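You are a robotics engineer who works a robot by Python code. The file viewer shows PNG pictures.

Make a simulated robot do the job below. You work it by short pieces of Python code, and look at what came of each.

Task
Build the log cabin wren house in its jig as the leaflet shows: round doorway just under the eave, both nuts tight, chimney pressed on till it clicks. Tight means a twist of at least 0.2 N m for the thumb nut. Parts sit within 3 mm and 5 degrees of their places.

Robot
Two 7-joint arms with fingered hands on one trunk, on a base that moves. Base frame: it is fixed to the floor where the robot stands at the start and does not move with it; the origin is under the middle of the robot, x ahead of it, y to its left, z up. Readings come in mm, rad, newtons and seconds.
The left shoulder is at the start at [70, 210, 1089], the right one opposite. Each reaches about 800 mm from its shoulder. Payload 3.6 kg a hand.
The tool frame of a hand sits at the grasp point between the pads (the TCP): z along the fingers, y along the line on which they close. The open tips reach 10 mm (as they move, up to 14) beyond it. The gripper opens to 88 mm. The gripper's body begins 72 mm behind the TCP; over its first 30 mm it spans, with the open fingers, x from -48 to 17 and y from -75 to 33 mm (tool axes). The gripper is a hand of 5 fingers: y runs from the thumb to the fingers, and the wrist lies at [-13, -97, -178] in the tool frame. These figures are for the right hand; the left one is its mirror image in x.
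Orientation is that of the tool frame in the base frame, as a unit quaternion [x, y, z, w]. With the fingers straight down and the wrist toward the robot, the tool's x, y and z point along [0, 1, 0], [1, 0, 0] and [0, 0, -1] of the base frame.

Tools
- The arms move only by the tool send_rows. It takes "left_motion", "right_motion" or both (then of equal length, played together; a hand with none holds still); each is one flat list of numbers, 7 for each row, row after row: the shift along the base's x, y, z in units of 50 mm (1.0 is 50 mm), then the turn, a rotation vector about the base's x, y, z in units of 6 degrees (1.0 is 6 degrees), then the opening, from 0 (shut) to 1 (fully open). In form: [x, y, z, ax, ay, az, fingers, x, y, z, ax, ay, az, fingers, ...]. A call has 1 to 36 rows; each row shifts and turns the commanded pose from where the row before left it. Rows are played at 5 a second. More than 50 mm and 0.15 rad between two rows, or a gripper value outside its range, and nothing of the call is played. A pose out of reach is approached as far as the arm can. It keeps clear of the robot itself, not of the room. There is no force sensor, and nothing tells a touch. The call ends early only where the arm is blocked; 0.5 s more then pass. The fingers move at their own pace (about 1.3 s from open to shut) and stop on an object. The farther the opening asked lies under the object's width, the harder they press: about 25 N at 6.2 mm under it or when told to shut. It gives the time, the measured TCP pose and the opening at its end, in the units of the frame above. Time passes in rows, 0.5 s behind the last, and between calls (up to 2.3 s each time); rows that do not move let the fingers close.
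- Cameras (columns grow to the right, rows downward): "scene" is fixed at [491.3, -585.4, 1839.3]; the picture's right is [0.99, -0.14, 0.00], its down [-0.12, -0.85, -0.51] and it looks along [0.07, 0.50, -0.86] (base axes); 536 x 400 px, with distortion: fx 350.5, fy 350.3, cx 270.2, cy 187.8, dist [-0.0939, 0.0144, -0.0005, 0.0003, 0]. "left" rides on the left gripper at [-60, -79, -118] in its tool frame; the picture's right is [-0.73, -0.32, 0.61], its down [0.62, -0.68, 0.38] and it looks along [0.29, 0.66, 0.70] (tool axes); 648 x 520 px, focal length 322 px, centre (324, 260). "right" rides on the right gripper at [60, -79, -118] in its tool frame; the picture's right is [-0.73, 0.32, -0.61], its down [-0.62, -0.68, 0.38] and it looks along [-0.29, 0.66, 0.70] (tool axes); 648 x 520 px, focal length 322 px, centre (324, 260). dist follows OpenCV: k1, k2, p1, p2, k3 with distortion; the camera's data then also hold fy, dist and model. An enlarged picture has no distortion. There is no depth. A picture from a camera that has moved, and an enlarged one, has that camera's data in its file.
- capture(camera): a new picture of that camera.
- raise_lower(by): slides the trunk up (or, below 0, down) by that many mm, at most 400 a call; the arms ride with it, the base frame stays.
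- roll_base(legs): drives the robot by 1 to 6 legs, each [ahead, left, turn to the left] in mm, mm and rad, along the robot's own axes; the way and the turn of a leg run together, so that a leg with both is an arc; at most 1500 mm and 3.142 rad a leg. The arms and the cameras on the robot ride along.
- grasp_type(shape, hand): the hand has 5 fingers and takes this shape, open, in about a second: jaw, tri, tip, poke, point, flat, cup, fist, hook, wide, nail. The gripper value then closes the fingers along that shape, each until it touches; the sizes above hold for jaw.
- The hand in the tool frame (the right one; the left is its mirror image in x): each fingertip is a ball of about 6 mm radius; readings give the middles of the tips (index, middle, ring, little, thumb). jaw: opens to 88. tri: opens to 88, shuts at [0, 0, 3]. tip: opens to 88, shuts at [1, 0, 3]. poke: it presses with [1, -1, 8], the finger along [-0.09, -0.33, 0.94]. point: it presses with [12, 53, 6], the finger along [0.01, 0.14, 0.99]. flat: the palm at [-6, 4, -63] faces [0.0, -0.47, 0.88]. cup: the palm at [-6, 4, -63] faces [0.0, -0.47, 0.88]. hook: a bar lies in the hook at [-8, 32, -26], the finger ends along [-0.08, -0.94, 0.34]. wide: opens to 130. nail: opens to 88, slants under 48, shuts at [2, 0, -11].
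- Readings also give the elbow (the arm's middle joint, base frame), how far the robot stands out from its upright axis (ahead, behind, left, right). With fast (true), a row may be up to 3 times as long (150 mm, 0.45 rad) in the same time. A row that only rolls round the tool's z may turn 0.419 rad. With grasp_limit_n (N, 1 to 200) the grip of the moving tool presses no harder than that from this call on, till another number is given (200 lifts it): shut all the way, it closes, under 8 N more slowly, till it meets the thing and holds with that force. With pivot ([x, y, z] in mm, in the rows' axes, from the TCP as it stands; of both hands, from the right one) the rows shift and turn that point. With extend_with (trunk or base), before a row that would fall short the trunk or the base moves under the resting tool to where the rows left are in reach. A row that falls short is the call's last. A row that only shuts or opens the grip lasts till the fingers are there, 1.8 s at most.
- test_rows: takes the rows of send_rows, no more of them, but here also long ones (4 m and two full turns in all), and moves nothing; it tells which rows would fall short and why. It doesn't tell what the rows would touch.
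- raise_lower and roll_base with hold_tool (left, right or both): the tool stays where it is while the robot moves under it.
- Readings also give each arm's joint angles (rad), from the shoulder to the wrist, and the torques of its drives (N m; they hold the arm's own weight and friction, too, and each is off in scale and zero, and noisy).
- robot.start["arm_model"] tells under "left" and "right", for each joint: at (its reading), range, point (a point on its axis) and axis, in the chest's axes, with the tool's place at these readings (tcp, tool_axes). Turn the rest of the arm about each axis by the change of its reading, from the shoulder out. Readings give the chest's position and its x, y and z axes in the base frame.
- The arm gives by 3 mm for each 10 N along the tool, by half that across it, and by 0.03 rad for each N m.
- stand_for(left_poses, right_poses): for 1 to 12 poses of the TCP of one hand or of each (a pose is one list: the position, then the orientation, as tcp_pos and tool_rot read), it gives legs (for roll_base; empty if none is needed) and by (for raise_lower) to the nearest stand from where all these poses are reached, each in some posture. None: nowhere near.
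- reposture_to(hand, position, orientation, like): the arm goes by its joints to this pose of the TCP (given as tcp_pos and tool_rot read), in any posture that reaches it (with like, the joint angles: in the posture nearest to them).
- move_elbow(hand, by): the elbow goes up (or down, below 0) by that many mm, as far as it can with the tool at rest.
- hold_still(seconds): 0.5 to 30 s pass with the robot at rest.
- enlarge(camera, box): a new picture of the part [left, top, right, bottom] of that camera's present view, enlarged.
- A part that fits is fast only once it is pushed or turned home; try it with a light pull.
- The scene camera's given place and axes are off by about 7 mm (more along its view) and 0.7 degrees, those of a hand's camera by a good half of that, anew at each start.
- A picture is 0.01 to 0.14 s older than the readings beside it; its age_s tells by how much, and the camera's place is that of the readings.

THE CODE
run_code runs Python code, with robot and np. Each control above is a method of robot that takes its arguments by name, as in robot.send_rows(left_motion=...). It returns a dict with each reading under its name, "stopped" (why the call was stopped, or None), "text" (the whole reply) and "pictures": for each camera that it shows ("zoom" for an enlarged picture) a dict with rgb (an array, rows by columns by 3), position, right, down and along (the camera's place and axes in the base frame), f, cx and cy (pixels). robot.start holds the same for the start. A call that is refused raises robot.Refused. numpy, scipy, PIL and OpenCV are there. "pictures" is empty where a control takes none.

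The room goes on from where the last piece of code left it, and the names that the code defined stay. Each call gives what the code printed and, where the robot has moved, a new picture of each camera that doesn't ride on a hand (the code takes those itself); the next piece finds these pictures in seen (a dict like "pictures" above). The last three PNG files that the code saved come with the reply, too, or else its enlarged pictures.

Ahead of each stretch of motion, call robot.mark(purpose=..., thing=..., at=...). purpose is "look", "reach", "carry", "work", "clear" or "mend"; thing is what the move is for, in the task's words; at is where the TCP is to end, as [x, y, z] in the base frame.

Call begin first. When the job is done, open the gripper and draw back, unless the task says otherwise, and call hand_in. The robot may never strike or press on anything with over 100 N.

Request:
begin()

```text
The code runs in /workdir/runs/start0.
time_s: 0.0
left_tcp_pos: [515.9, 228.0, 1136.2]
left_tool_rot: [0.707, 0.707, -0.001, 0.0]
left_finger_gap: 87.7
left_shape: jaw
left_fingertips: [[-4.7, 49.3, 2.1], [9.1, 50.1, 2.7], [22.7, 49.8, -0.1], [36.2, 47.2, -16.4], [-0.3, -50.2, 1.4]]
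left_joint angles: [-0.365, 2.391, 0.702, 1.813, 1.894, -1.052, 0.799]
left_joint torques: [7.55, 5.4, 4.95, -4.76, -0.19, 0.34, 0.21]
left_elbow: [174.3, 406.6, 1301.5]
right_tcp_pos: [478.3, -271.5, 1135.2]
right_tool_rot: [0.707, 0.707, -0.001, 0.0]
right_finger_gap: 87.4
right_shape: jaw
right_fingertips: [[4.9, 48.8, 2.3], [-9.1, 49.5, 3.2], [-22.5, 49.7, 0.0], [-35.5, 48.2, -16.2], [-0.3, -49.7, 1.6]]
right_joint angles: [-0.134, 2.309, 0.485, 1.93, 1.95, -1.023, 0.707]
right_joint torques: [7.52, 5.46, 4.26, -3.77, -0.23, 0.47, 0.04]
right_elbow: [124.1, -429.2, 1300.1]
trunk travel left (down, up): [-625.0, 315.0]
robot x, y, heading: [-0.8, 0.7, -0.001]
stands out: [580.0, 267.0, 485.0, 507.0]
chest position: [3.0, -0.7, 1089.2]
chest axes: [[1.0, 0.0, -0.0021], [0.0, 1.0, 0.0001], [0.0021, -0.0001, 1.0]]
at 0 s; pictures: scene
```

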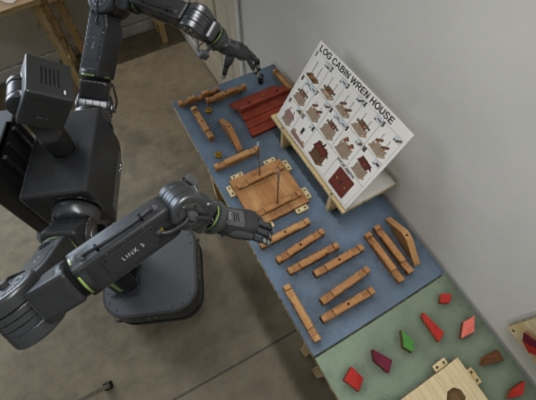

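```python
from PIL import Image
print(robot.start.keys())
print(robot.start['arm_model'])
r=robot.enlarge(camera="scene", box=[270,35,420,215])
print(r.keys()); print({k:(v if k!='rgb' else v.shape) for k,v in r['pictures']['zoom'].items()})
print(r['text'])
```

```text
dict_keys(['stopped', 'text', 'time_s', 'left_tcp_pos', 'left_tool_rot', 'left_finger_gap', 'left_shape', 'left_fingertips', 'left_joint angles', 'left_joint torques', 'left_elbow', 'right_tcp_pos', 'right_tool_rot', 'right_finger_gap', 'right_shape', 'right_fingertips', 'right_joint angles', 'right_joint torques', 'right_elbow', 'trunk travel left (down, up)', 'robot x, y, heading', 'stands out', 'chest position', 'chest axes', 'pictures', 'arm_model'])
{'left': {'at': [-0.36547, 2.39058, 0.70162, 1.81392, 1.89403, -1.05243, 0.79884], 'range': [[-1.15192, 2.96706], [-0.40143, 2.56563], [-2.56563, 2.56563], [0.03491, 2.51327], [-2.86234, 2.86234], [-1.41372, 1.41372], [-3.00197, 3.00197]], 'point': [[67.8, 142.5, 0.3], [67.8, 210.4, 0.3], [91.7, 273.2, 63.1], [172.8, 406.0, 213.9], [259.1, 364.0, 231.6], [414.1, 240.8, 226.0], [447.3, 240.8, 182.1]], 'axis': [[0.0, -1.0, 0.0001], [0.9347, 0.0, -0.3554], [-0.2598, -0.6824, -0.6832], [0.418, 0.5583, -0.7166], [-0.7823, 0.6222, 0.0284], [-0.5706, -0.6977, -0.4333], [-0.6046, -0.0002, 0.7965]], 'slides': [False, False, False, False, False, False, False], 'tcp': [511.6, 228.2, 48.5], 'tool_axes': [[-0.0003, 1.0, 0.0], [1.0, 0.0003, 0.0035], [0.0035, 0.0, -1.0]]}, 'right': {'at': [-0.13404, 2.30907, 0.4859, 1.92964, 1.94936, -1.02259, 0.70633], 'range': [[-1.15192, 2.96706], [-0.40143, 2.56563], [-2.56563, 2.56563], [0.03491, 2.51327], [-2.86234, 2.86234], [-1.41372, 1.41372], [-3.00197, 3.00197]], 'point': [[67.8, -142.2, 0.3], [67.8, -210.2, 0.3], [75.9, -278.2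, 61.7], [121.7, -427.9, 211.6], [211.1, -393.2, 230.0], [375.9, -283.5, 225.5], [409.2, -283.5, 181.6]], 'axis': [[0.0, -1.0, 0.0001], [-0.9913, 0.0, 0.1315], [0.0885, -0.7396, 0.6672], [-0.3768, 0.5952, 0.7098], [0.8322, 0.554, -0.0227], [0.5172, -0.7609, 0.3919], [0.6043, 0.0003, -0.7968]], 'slides': [False, False, False, False, False, False, False], 'tcp': [473.4, -270.8, 47.9], 'tool_axes': [[0.0, 1.0, 0.0004], [1.0, 0.0, 0.0031], [0.0031, 0.0004, -1.0]]}}
dict_keys(['stopped', 'text', '2.13 times; it has an f, cx and cy of its own', 'pictures'])
{'position': array([ 491.3, -585.4, 1839.3]), 'right': array([ 0.9908, -0.1356,  0.    ]), 'down': array([-0.1167, -0.8528, -0.5091]), 'along': array([ 0.069 ,  0.5044, -0.8607]), 'f': 745.6, 'cx': 103.1, 'cy': 336.6, 'age_s': 0.111, 'rgb': (396, 536, 3)}
2.13 times; it has an f, cx and cy of its own
at 0 s; pictures: 002_zoom.png
```

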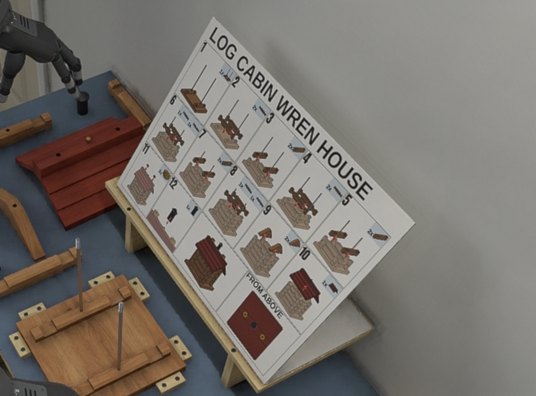

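```python
def zoom(box,cam="scene",name=None):
    r=robot.enlarge(camera=cam, box=list(box))
    p=r['pictures']['zoom']
    if name: Image.fromarray(p['rgb']).save(name)
    return p
Z={}
Z['l1']=zoom([285,50,374,117],name='l1.png')
Z['l2']=zoom([320,90,409,157],name='l2.png')
Z['l3']=zoom([295,135,384,202],name='l3.png')
print([ (p['f'],p['rgb'].shape) for p in Z.values()])
```

```text
[(1985.0, (396, 536, 3)), (2006.9, (396, 536, 3)), (2046.5, (396, 536, 3))]
at 0 s; pictures: l1.png, l2.png, l3.png
```

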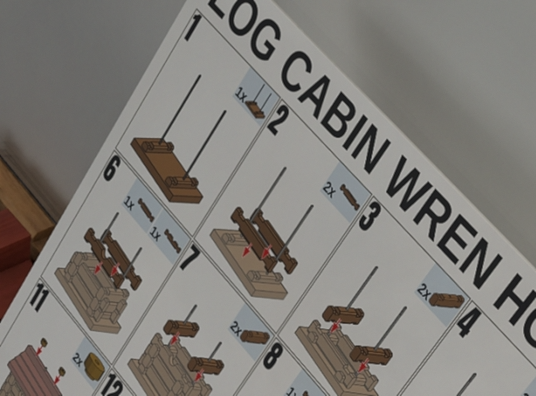

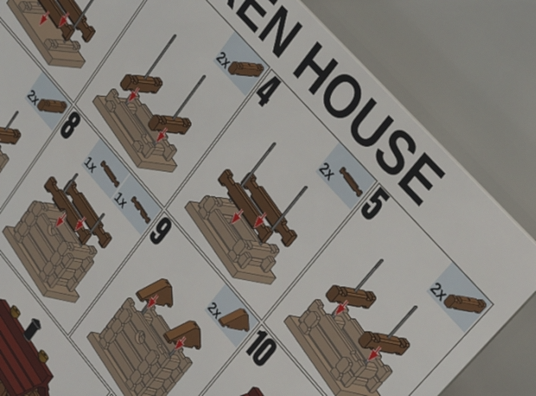

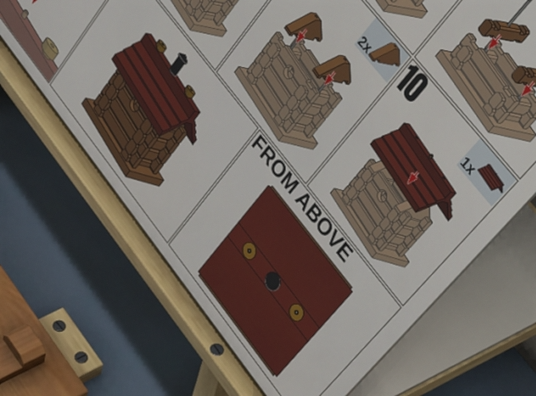

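```python
L0=robot.capture(camera="left")['pictures']['left']; R0=robot.capture(camera="right")['pictures']['right']
Image.fromarray(L0['rgb']).save('L0.png');Image.fromarray(R0['rgb']).save('R0.png')
print({k:v for k,v in L0.items() if k!='rgb'});print({k:v for k,v in R0.items() if k!='rgb'})
print({k:v for k,v in robot.start['pictures']['scene'].items() if k!='rgb'})
```

```text
{'position': array([ 436.2,  167.4, 1255. ]), 'right': array([-0.3238, -0.7256, -0.6071]), 'down': array([-0.6811,  0.6242, -0.3828]), 'along': array([ 0.6567,  0.2896, -0.6964]), 'f': 321.5, 'cx': 324.0, 'cy': 260.0, 'age_s': 0.1}
{'position': array([ 399.2, -210.7, 1250.6]), 'right': array([ 0.3245, -0.7256,  0.6068]), 'down': array([-0.681 , -0.6244, -0.3825]), 'along': array([ 0.6565, -0.2892, -0.6967]), 'f': 321.5, 'cx': 324.0, 'cy': 260.0, 'age_s': 0.097}
{'position': array([ 491.3, -585.4, 1839.3]), 'right': array([ 0.9908, -0.1356,  0.    ]), 'down': array([-0.1167, -0.8528, -0.5091]), 'along': array([ 0.069 ,  0.5044, -0.8607]), 'f': 350.5, 'cx': 270.2, 'cy': 187.8, 'fy': 350.3, 'dist': array([-0.0939,  0.0144, -0.0005,  0.0003,  0.    ]), 'model': 'radial', 'age_s': 0.111}
at 0 s; pictures: L0.png, R0.png
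```

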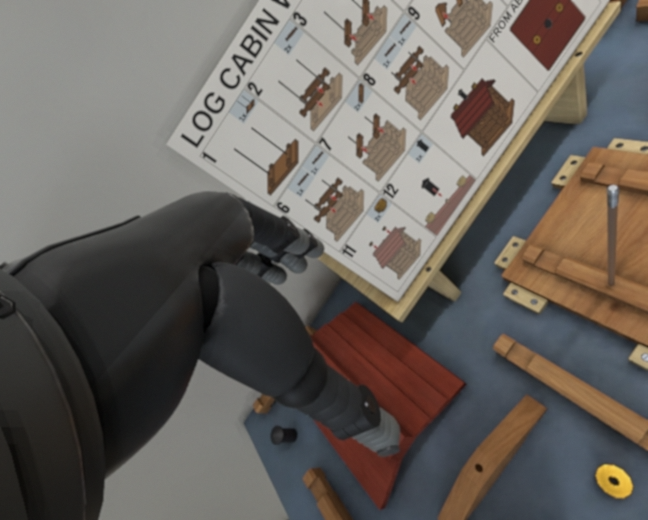

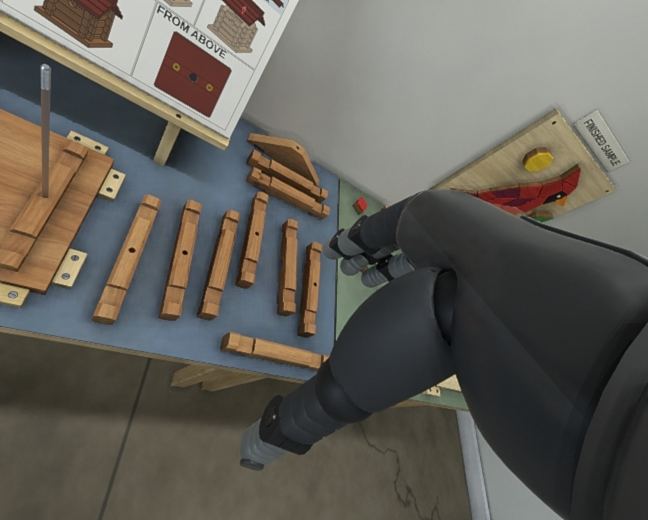

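```python
import cv2, pickle, os
from scipy.spatial.transform import Rotation as Rot
def ray(p,uv):
    uv=np.atleast_2d(np.array(uv,float))
    if 'dist' in p and p.get('dist') is not None:
        K=np.array([[p['f'],0,p['cx']],[0,p.get('fy',p['f']),p['cy']],[0,0,1]])
        xy=cv2.undistortPoints(uv.reshape(-1,1,2),K,np.array(p['dist'])).reshape(-1,2)
    else:
        xy=(uv-[p['cx'],p['cy']])/p['f']
    d=xy[:,:1]*p['right']+xy[:,1:]*p['down']+p['along']
    return d/np.linalg.norm(d,axis=1,keepdims=True)
def proj(p,X):
    X=np.asarray(X,float); sh=X.shape[:-1]
    d=X.reshape(-1,3)-p['position']
    z=d@p['along']; x=d@p['right']/z; y=d@p['down']/z
    if 'dist' in p and p.get('dist') is not None:
        k1,k2,p1,p2,k3=p['dist']; r2=x*x+y*y; s=1+k1*r2+k2*r2*r2+k3*r2**3
        x,y=x*s+2*p1*x*y+p2*(r2+2*x*x), y*s+p1*(r2+2*y*y)+2*p2*x*y
    return np.stack([x*p['f']+p['cx'],y*p.get('fy',p['f'])+p['cy']],-1).reshape(*sh,2)
def onz(p,uv,z):
    d=ray(p,uv); t=(z-p['position'][2])/d[:,2]
    return (p['position']+d*t[:,None]).squeeze()
def tri(obs):
    A=np.zeros((3,3));b=np.zeros(3);ds=[]
    for p,uv in obs:
        d=ray(p,uv)[0];M=np.eye(3)-np.outer(d,d);A+=M;b+=M@p['position'];ds.append((M,p['position']))
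    X=np.linalg.solve(A,b)
    return X,[float(np.linalg.norm(M@(X-c))) for M,c in ds]
S0=robot.start['pictures']['scene']
def tiles(cam,box,w,h):
    out=[]
    xs=np.arange(box[0],box[2]-w*0.2,w*0.8);ys=np.arange(box[1],box[3]-h*0.2,h*0.8)
    W,H=(536,400) if cam=='scene' else (648,520)
    for y in ys:
        for x in xs:
            x_=int(min(x,W-w));y_=int(min(y,H-h))
            out.append(zoom([x_,y_,x_+w,y_+h],cam))
    return out
def mosaic(ps,O,ex,ey,nx,ny):
    # O origin, ex,ey mm per px vectors
    g=np.asarray(O,float)+np.arange(nx)[None,:,None]*np.asarray(ex,float)+np.arange(ny)[:,None,None]*np.asarray(ey,float)
    acc=np.zeros((ny,nx,3),np.float32);best=np.zeros((ny,nx),np.float32)
    for p in ps:
        uv=proj(p,g).astype(np.float32)-0.0
        H,W=p['rgb'].shape[:2]
        w=np.minimum(np.minimum(uv[...,0],W-1-uv[...,0]),np.minimum(uv[...,1],H-1-uv[...,1]))
        w[((g-p['position'])@p['along'])<=0]=-1
        im=cv2.remap(p['rgb'],uv[...,0],uv[...,1],cv2.INTER_CUBIC)
        m=w>best
        acc[m]=im[m];best[m]=w[m]
    return acc.astype(np.uint8)
LT=tiles('left',[160,0,630,320],108,86)
ST=tiles('scene',[160,30,460,370],89,66)
print(len(LT),len(ST))
# leaflet corners
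c1,e=tri([(S0,(320,40)),(L0,(166,146))]);print(c1,e)
c2,e=tri([(S0,(275,118)),(L0,(398,301))]);print(c2,e)
c3,e=tri([(S0,(345,207)),(R0,(229,137))]);print(c3,e)
Image.fromarray(L0['rgb']).save('a.png')
```

```text
30 28
[ 763.7496614   298.64045467 1173.27837315] [0.5947946447945993, 0.5947946447946816]
[624.86652349 243.62892258 909.39231684] [4.720964551234212, 4.720964551234245]
[ 779.06609907 -136.27797408  911.6916174 ] [1.9009477448008583, 1.9009477448009378]
at 0 s; pictures: a.png
```

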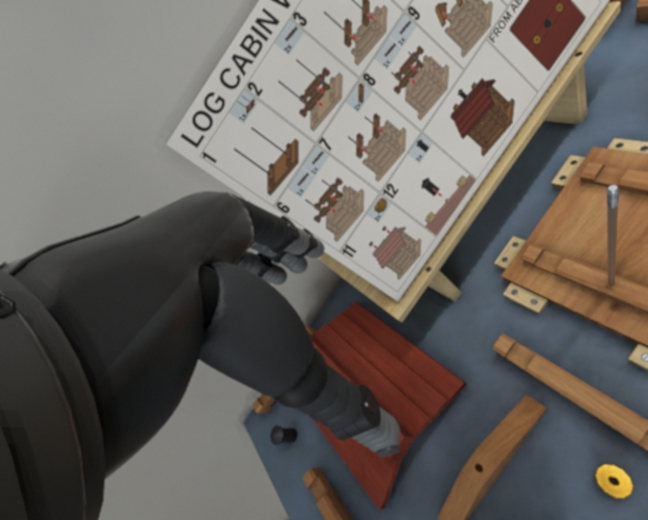

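```python
ex=(c3-c2);W=np.linalg.norm(ex);ex/=W
ey=(c2-c1);H=np.linalg.norm(ey);ey/=H
print(W,H,ex@ey)
s=0.25
im=mosaic(LT,c1-10*ex-10*ey,ex*s,ey*s,int((W+20)/s),int((H+20)/s))
Image.fromarray(im).save('leafL.png')
im=mosaic(ST,c1-10*ex-10*ey,ex*s,ey*s,int((W+20)/s),int((H+20)/s))
Image.fromarray(im).save('leafS.png')
```

```text
410.0146900043736 303.23364815168793 -0.009034115496422556
at 0 s; pictures: leafL.png, leafS.png
```

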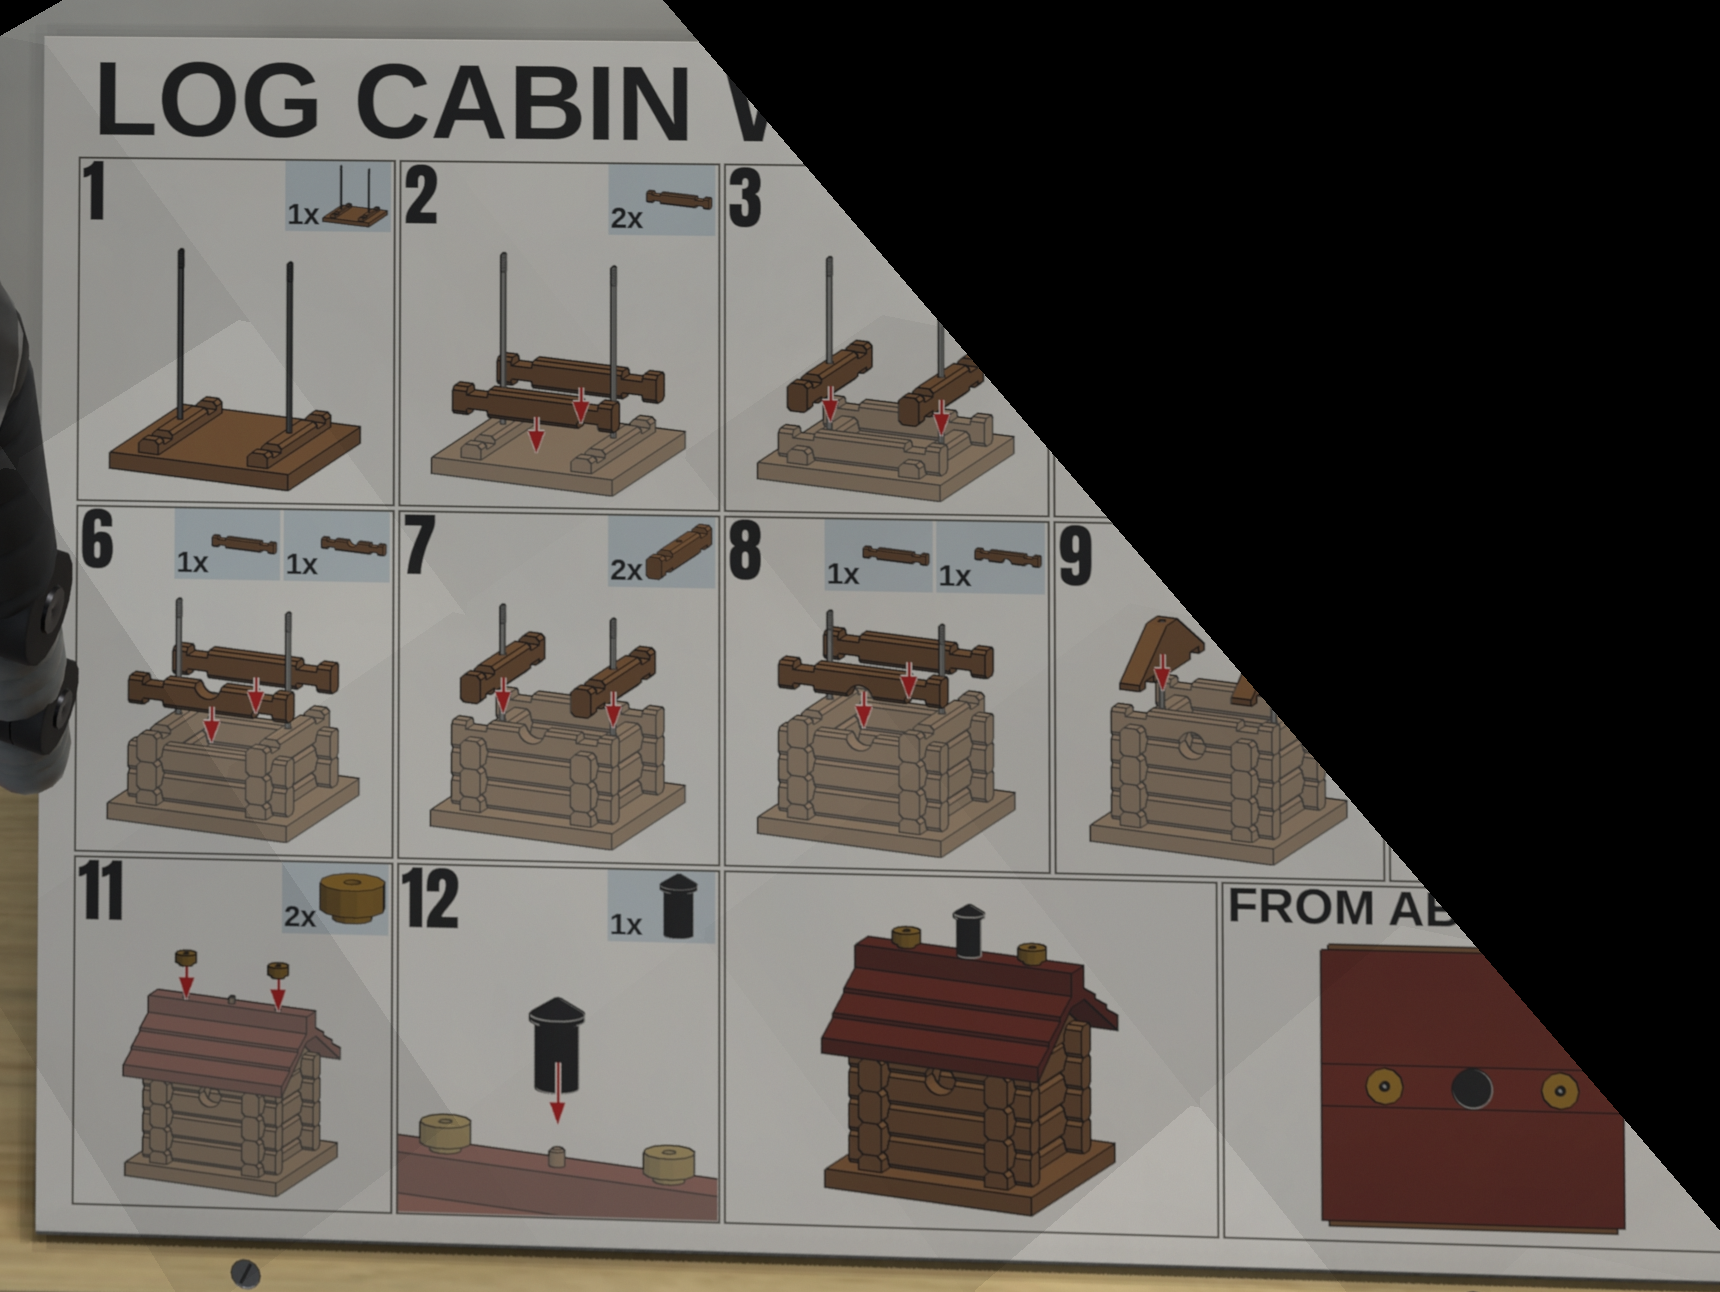

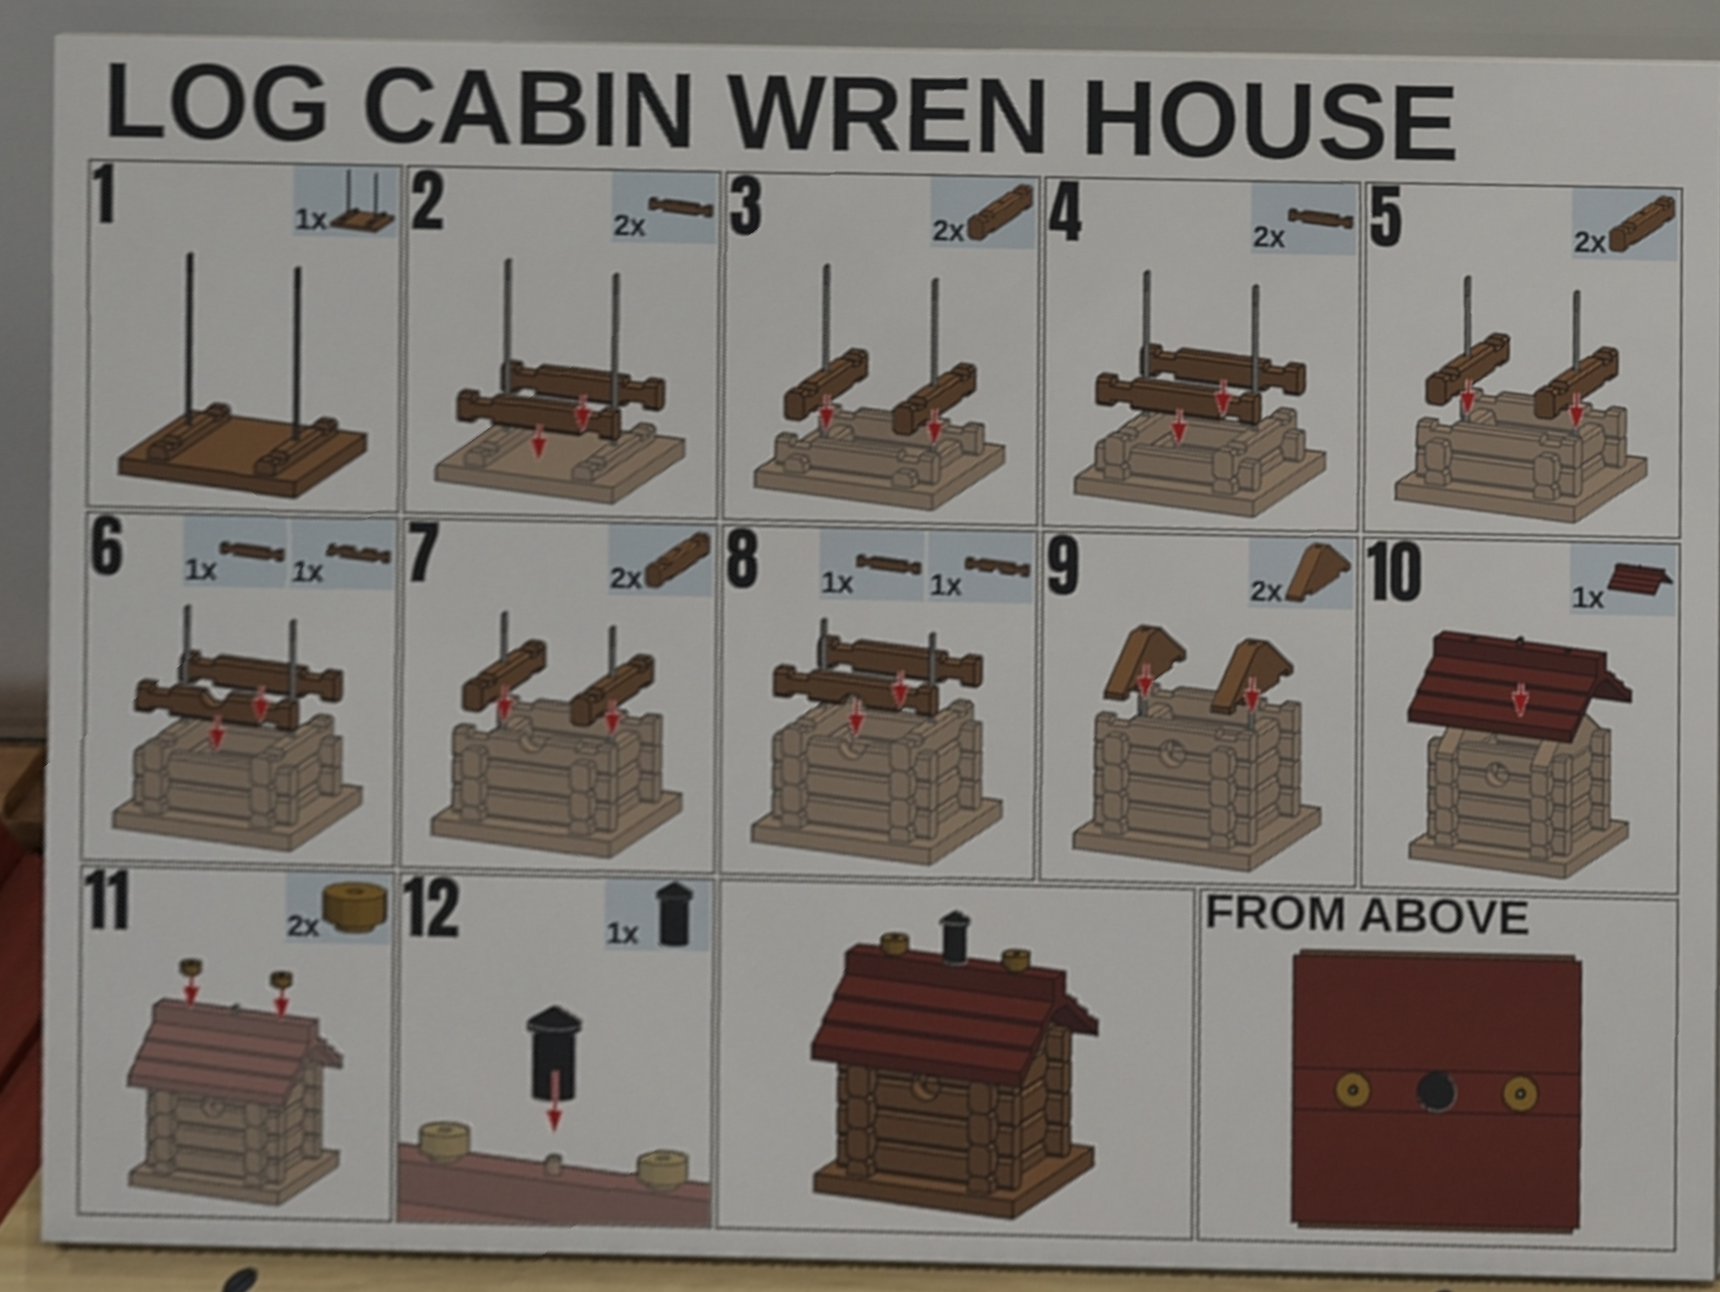

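```python
RT=tiles('right',[0,40,370,400],108,86)
LT2=tiles('left',[230,120,648,520],108,86)
# table height estimate
print(tri([(S0,(442,273)),(R0,(339,178))]))
print(tri([(S0,(273,65)),(L0,(244,421))]))
print(tri([(S0,(218,155)),(L0,(613,480))]))
print(tri([(S0,(260,80)),(L0,(280,435))]))
zoom([160,55,300,165],name='a.png');zoom([200,130,340,235],name='b.png');zoom([260,205,430,350],name='c.png')
```

```text
(array([1064.5494003 , -345.16440437,  796.82915179]), [6.28617129069759, 6.28617129069762])
(array([669.91607869, 628.62994212, 817.37246511]), [2.486109560127642, 2.486109560127877])
(array([405.15211438, 186.8405375 , 801.19377037]), [0.7422261234689788, 0.7422261234689342])
(array([604.86218032, 541.98456455, 823.14382178]), [7.005064476593882, 7.0050644765936845])
at 0 s; pictures: a.png, b.png, c.png
```

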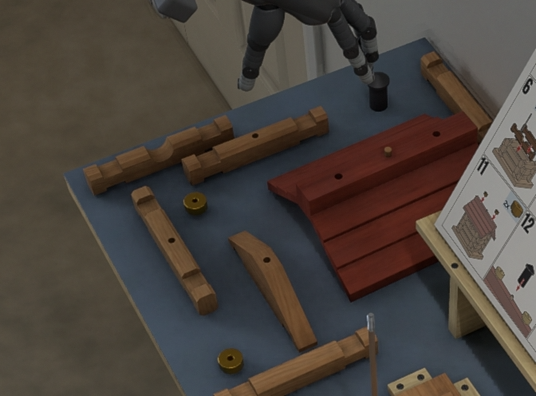

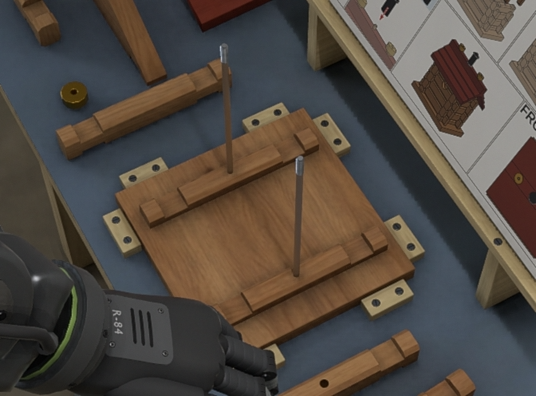

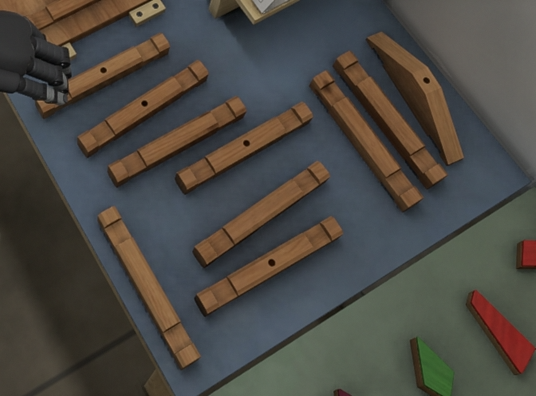

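```python
from PIL import ImageDraw
def ortho(ps,c,z,w,h,s,ang=0,grid=50,name=None):
    # image up = direction ang (u), image left = v
    u=np.array([np.cos(ang),np.sin(ang),0]);v=np.array([-np.sin(ang),np.cos(ang),0])
    O=np.array([c[0],c[1],z])+u*h/2+v*w/2
    im=mosaic(ps,O,-v*s,-u*s,int(w/s),int(h/s))
    I=Image.fromarray(im)
    if grid:
        d=ImageDraw.Draw(I)
        u0=O@u;v0=O@v
        for k in np.arange(np.ceil((u0-h)/grid)*grid,u0,grid):
            y=(u0-k)/s;d.line([(0,y),(8,y)],fill=(255,255,0));d.text((10,y-5),"%d"%k,fill=(255,255,0))
            for j in np.arange(np.ceil((v0-w)/grid)*grid,v0,grid):
                x=(v0-j)/s;d.line([(x-3,y),(x+3,y)],fill=(255,255,0));d.line([(x,y-3),(x,y+3)],fill=(255,255,0))
        for j in np.arange(np.ceil((v0-w)/grid)*grid,v0,grid):
            x=(v0-j)/s;d.text((x-8,2),"%d"%j,fill=(255,255,0))
    if name:I.save(name)
    return I
A0=np.radians(22)
def uv2xy(u,v,a=None):
    a=A0 if a is None else a
    return np.array([u*np.cos(a)-v*np.sin(a),u*np.sin(a)+v*np.cos(a)])
def xy2uv(x,y,a=None):
    a=A0 if a is None else a
    return np.array([x*np.cos(a)+y*np.sin(a),-x*np.sin(a)+y*np.cos(a)])
c=uv2xy(630,-130)
ortho(ST,c,815,1300,600,0.7,A0,name='a.png');ortho(RT,c,815,1300,600,0.7,A0,name='b.png');ortho(LT2,c,815,1300,600,0.7,A0,name='c.png');
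```

```text
at 0 s; pictures: a.png, b.png, c.png
```

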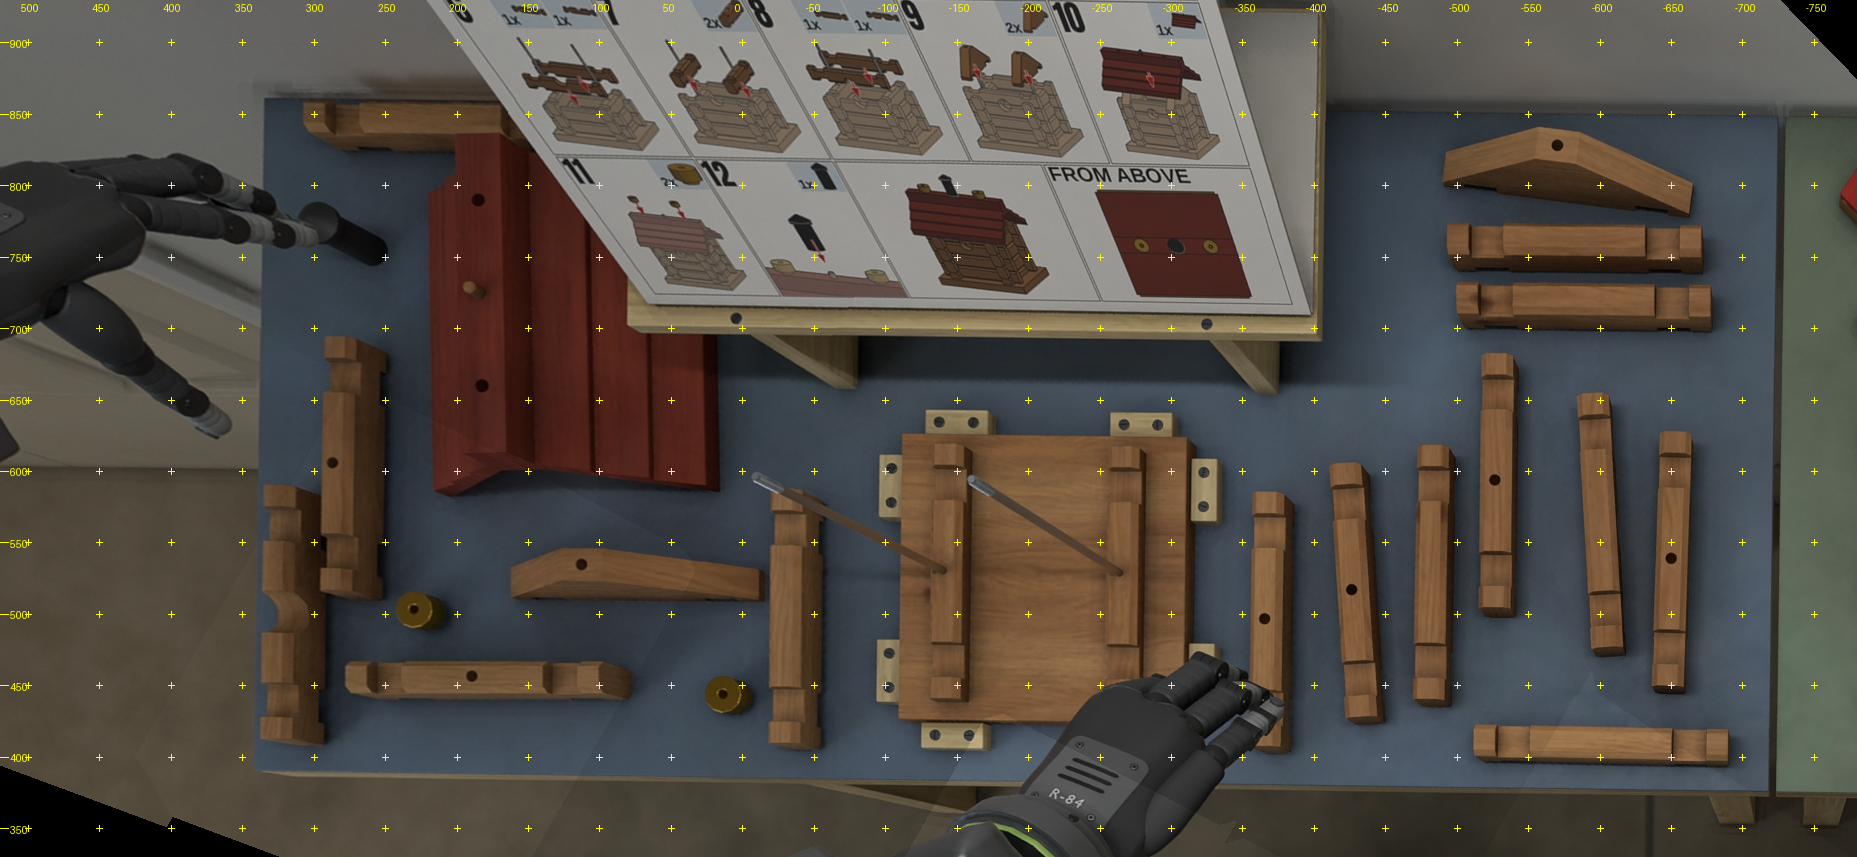

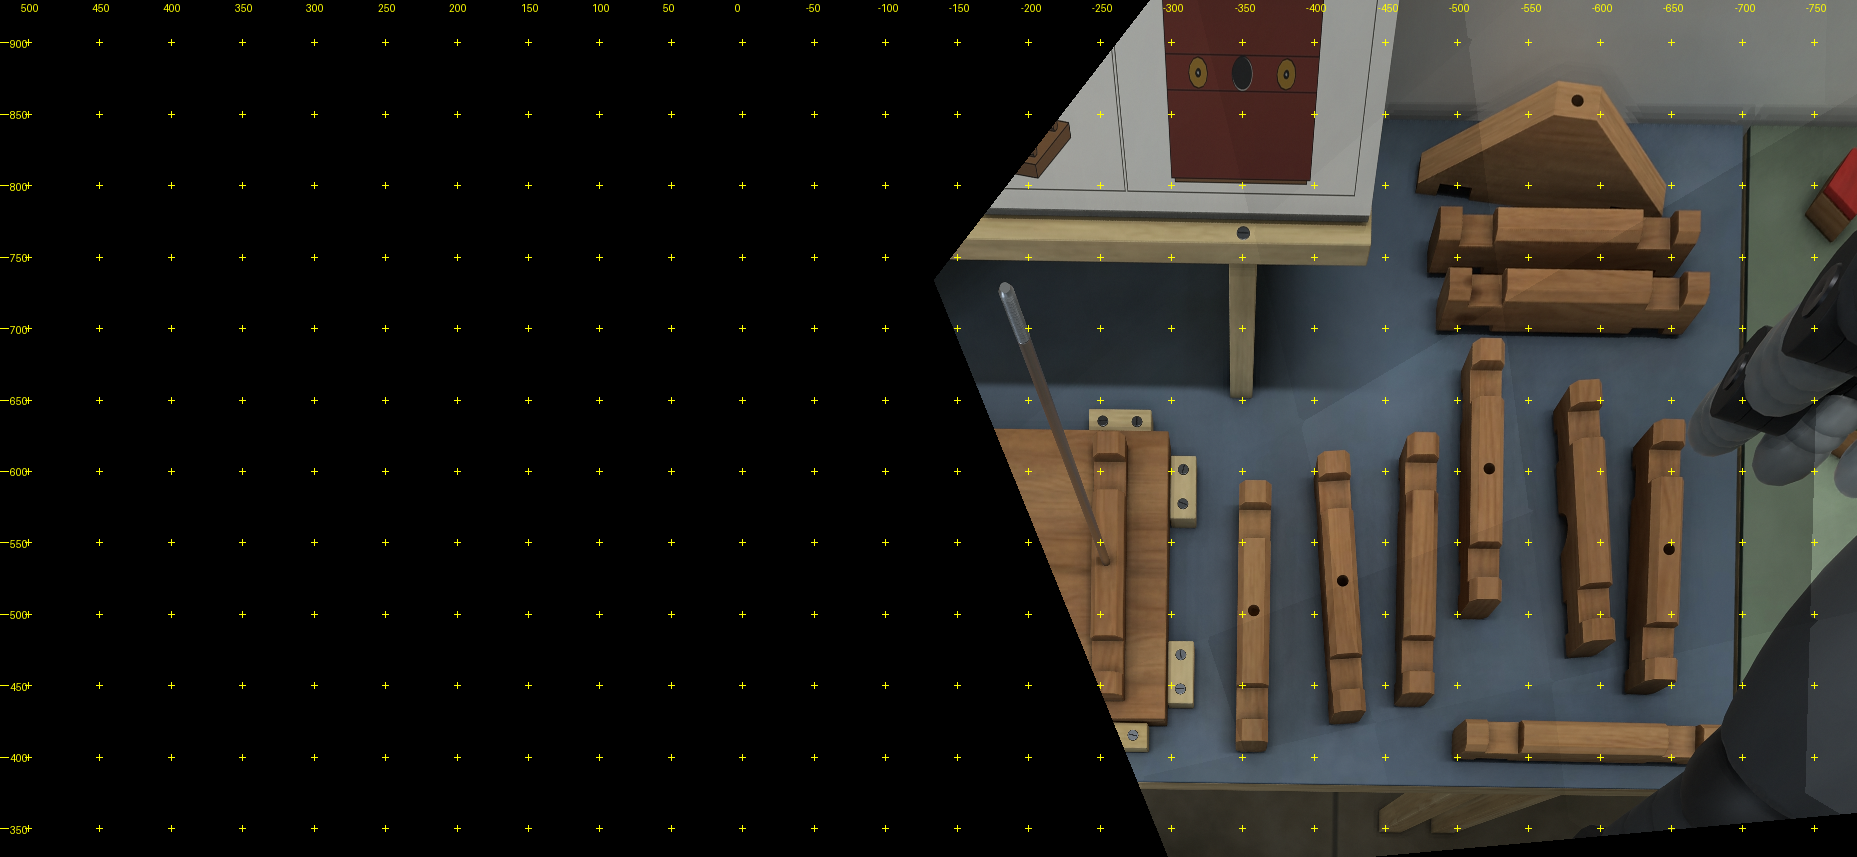

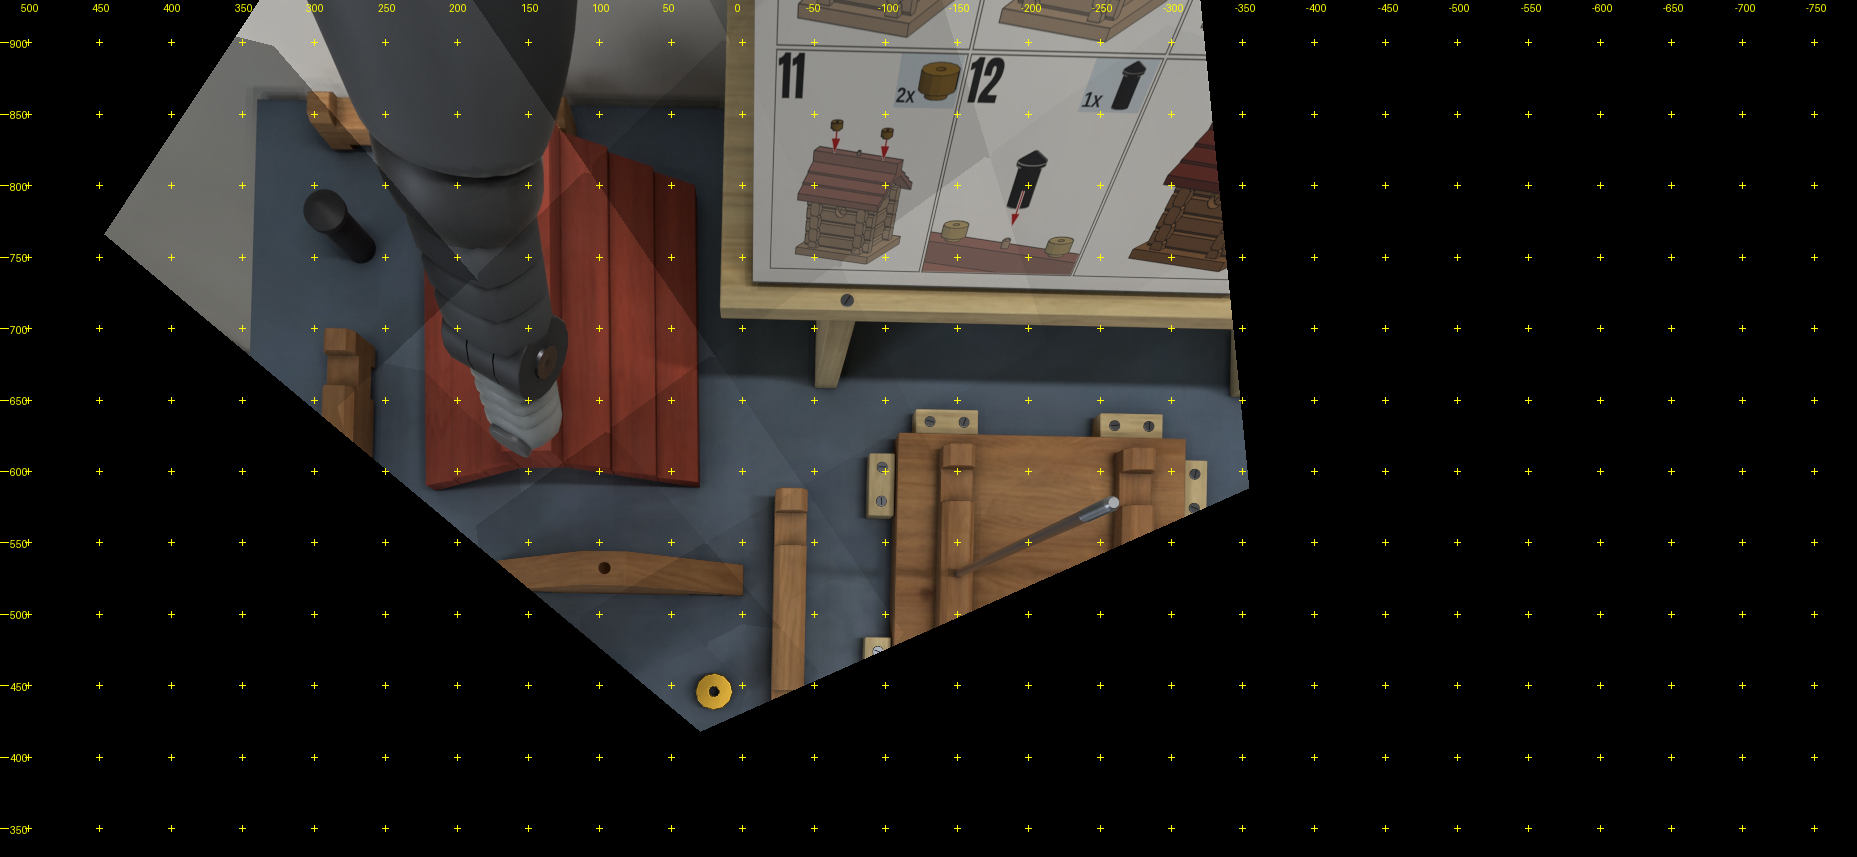

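```python
a=zoom([170,175,280,257]);b=zoom([170,0,280,82])
def pose(r,h): return np.array(r[h+'_tcp_pos'],float),Rot.from_quat(r[h+'_tool_rot']).as_matrix()
def drawpts(p,pts,col=(255,0,0),I=None,k=1):
    if I is None:
        I=Image.fromarray(p['rgb']); 
        if k!=1: I=I.resize((I.width*k,I.height*k),Image.BICUBIC)
    d=ImageDraw.Draw(I)
    for q in (proj(p,np.array(pts,float)).reshape(-1,2)+0.5)*k-0.5:
        d.line([(q[0]-4,q[1]),(q[0]+4,q[1])],fill=col);d.line([(q[0],q[1]-4),(q[0],q[1]+4)],fill=col)
    return I
P,Rm=pose(robot.start,'right')
pts=[[0,0,0],[60,-79,-118],[-13,-97,-178]]+robot.start['right_fingertips']
drawpts(a,P+np.array(pts)@Rm.T,k=2).save('a.png')
P,Rm=pose(robot.start,'left')
pts=[[0,0,0],[-60,-79,-118],[13,-97,-178]]+robot.start['left_fingertips']
drawpts(b,P+np.array(pts)@Rm.T,k=2).save('b.png')
print(tri([(S0,(258.5,142)),(L0,(613,188))]))
print(tri([(S0,(279,172)),(R0,(45,67))]))
```

```text
(array([ 544.90623951,   61.62370207, 1011.66754971]), [0.3140909224318024, 0.31409092243204545])
(array([ 589.64219239,  -42.32286663, 1006.73440487]), [5.861185641345475, 5.861185641345437])
at 0 s; pictures: a.png, b.png
```

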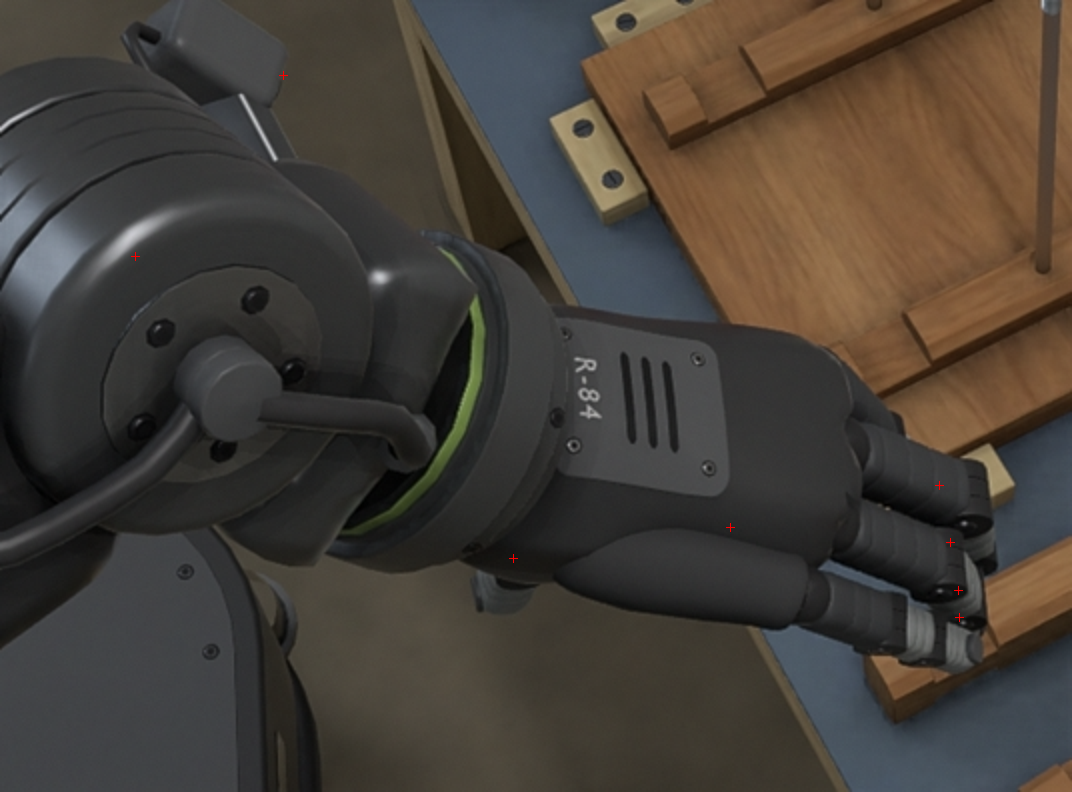

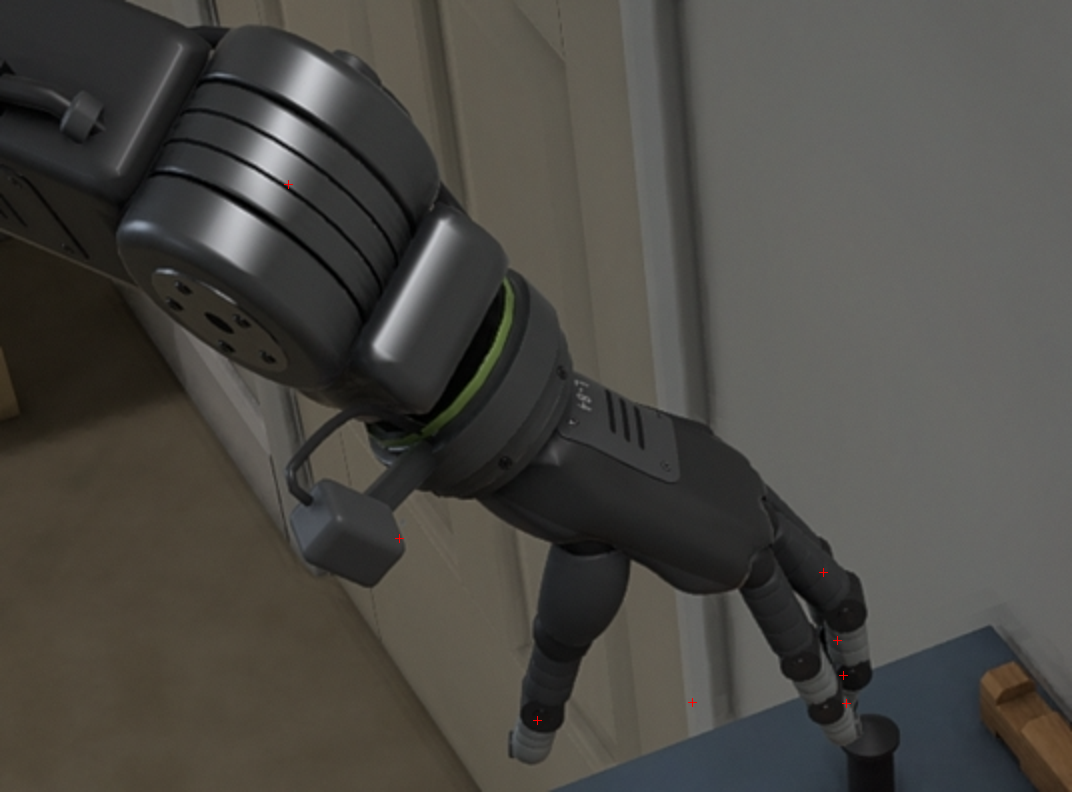

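```python
zoom([80,240,200,336],'right',name='a.png');zoom([230,125,338,211],'right',name='b.png');zoom([0,130,135,238],'right',name='c.png');
```

```text
at 0 s; pictures: a.png, b.png, c.png
```

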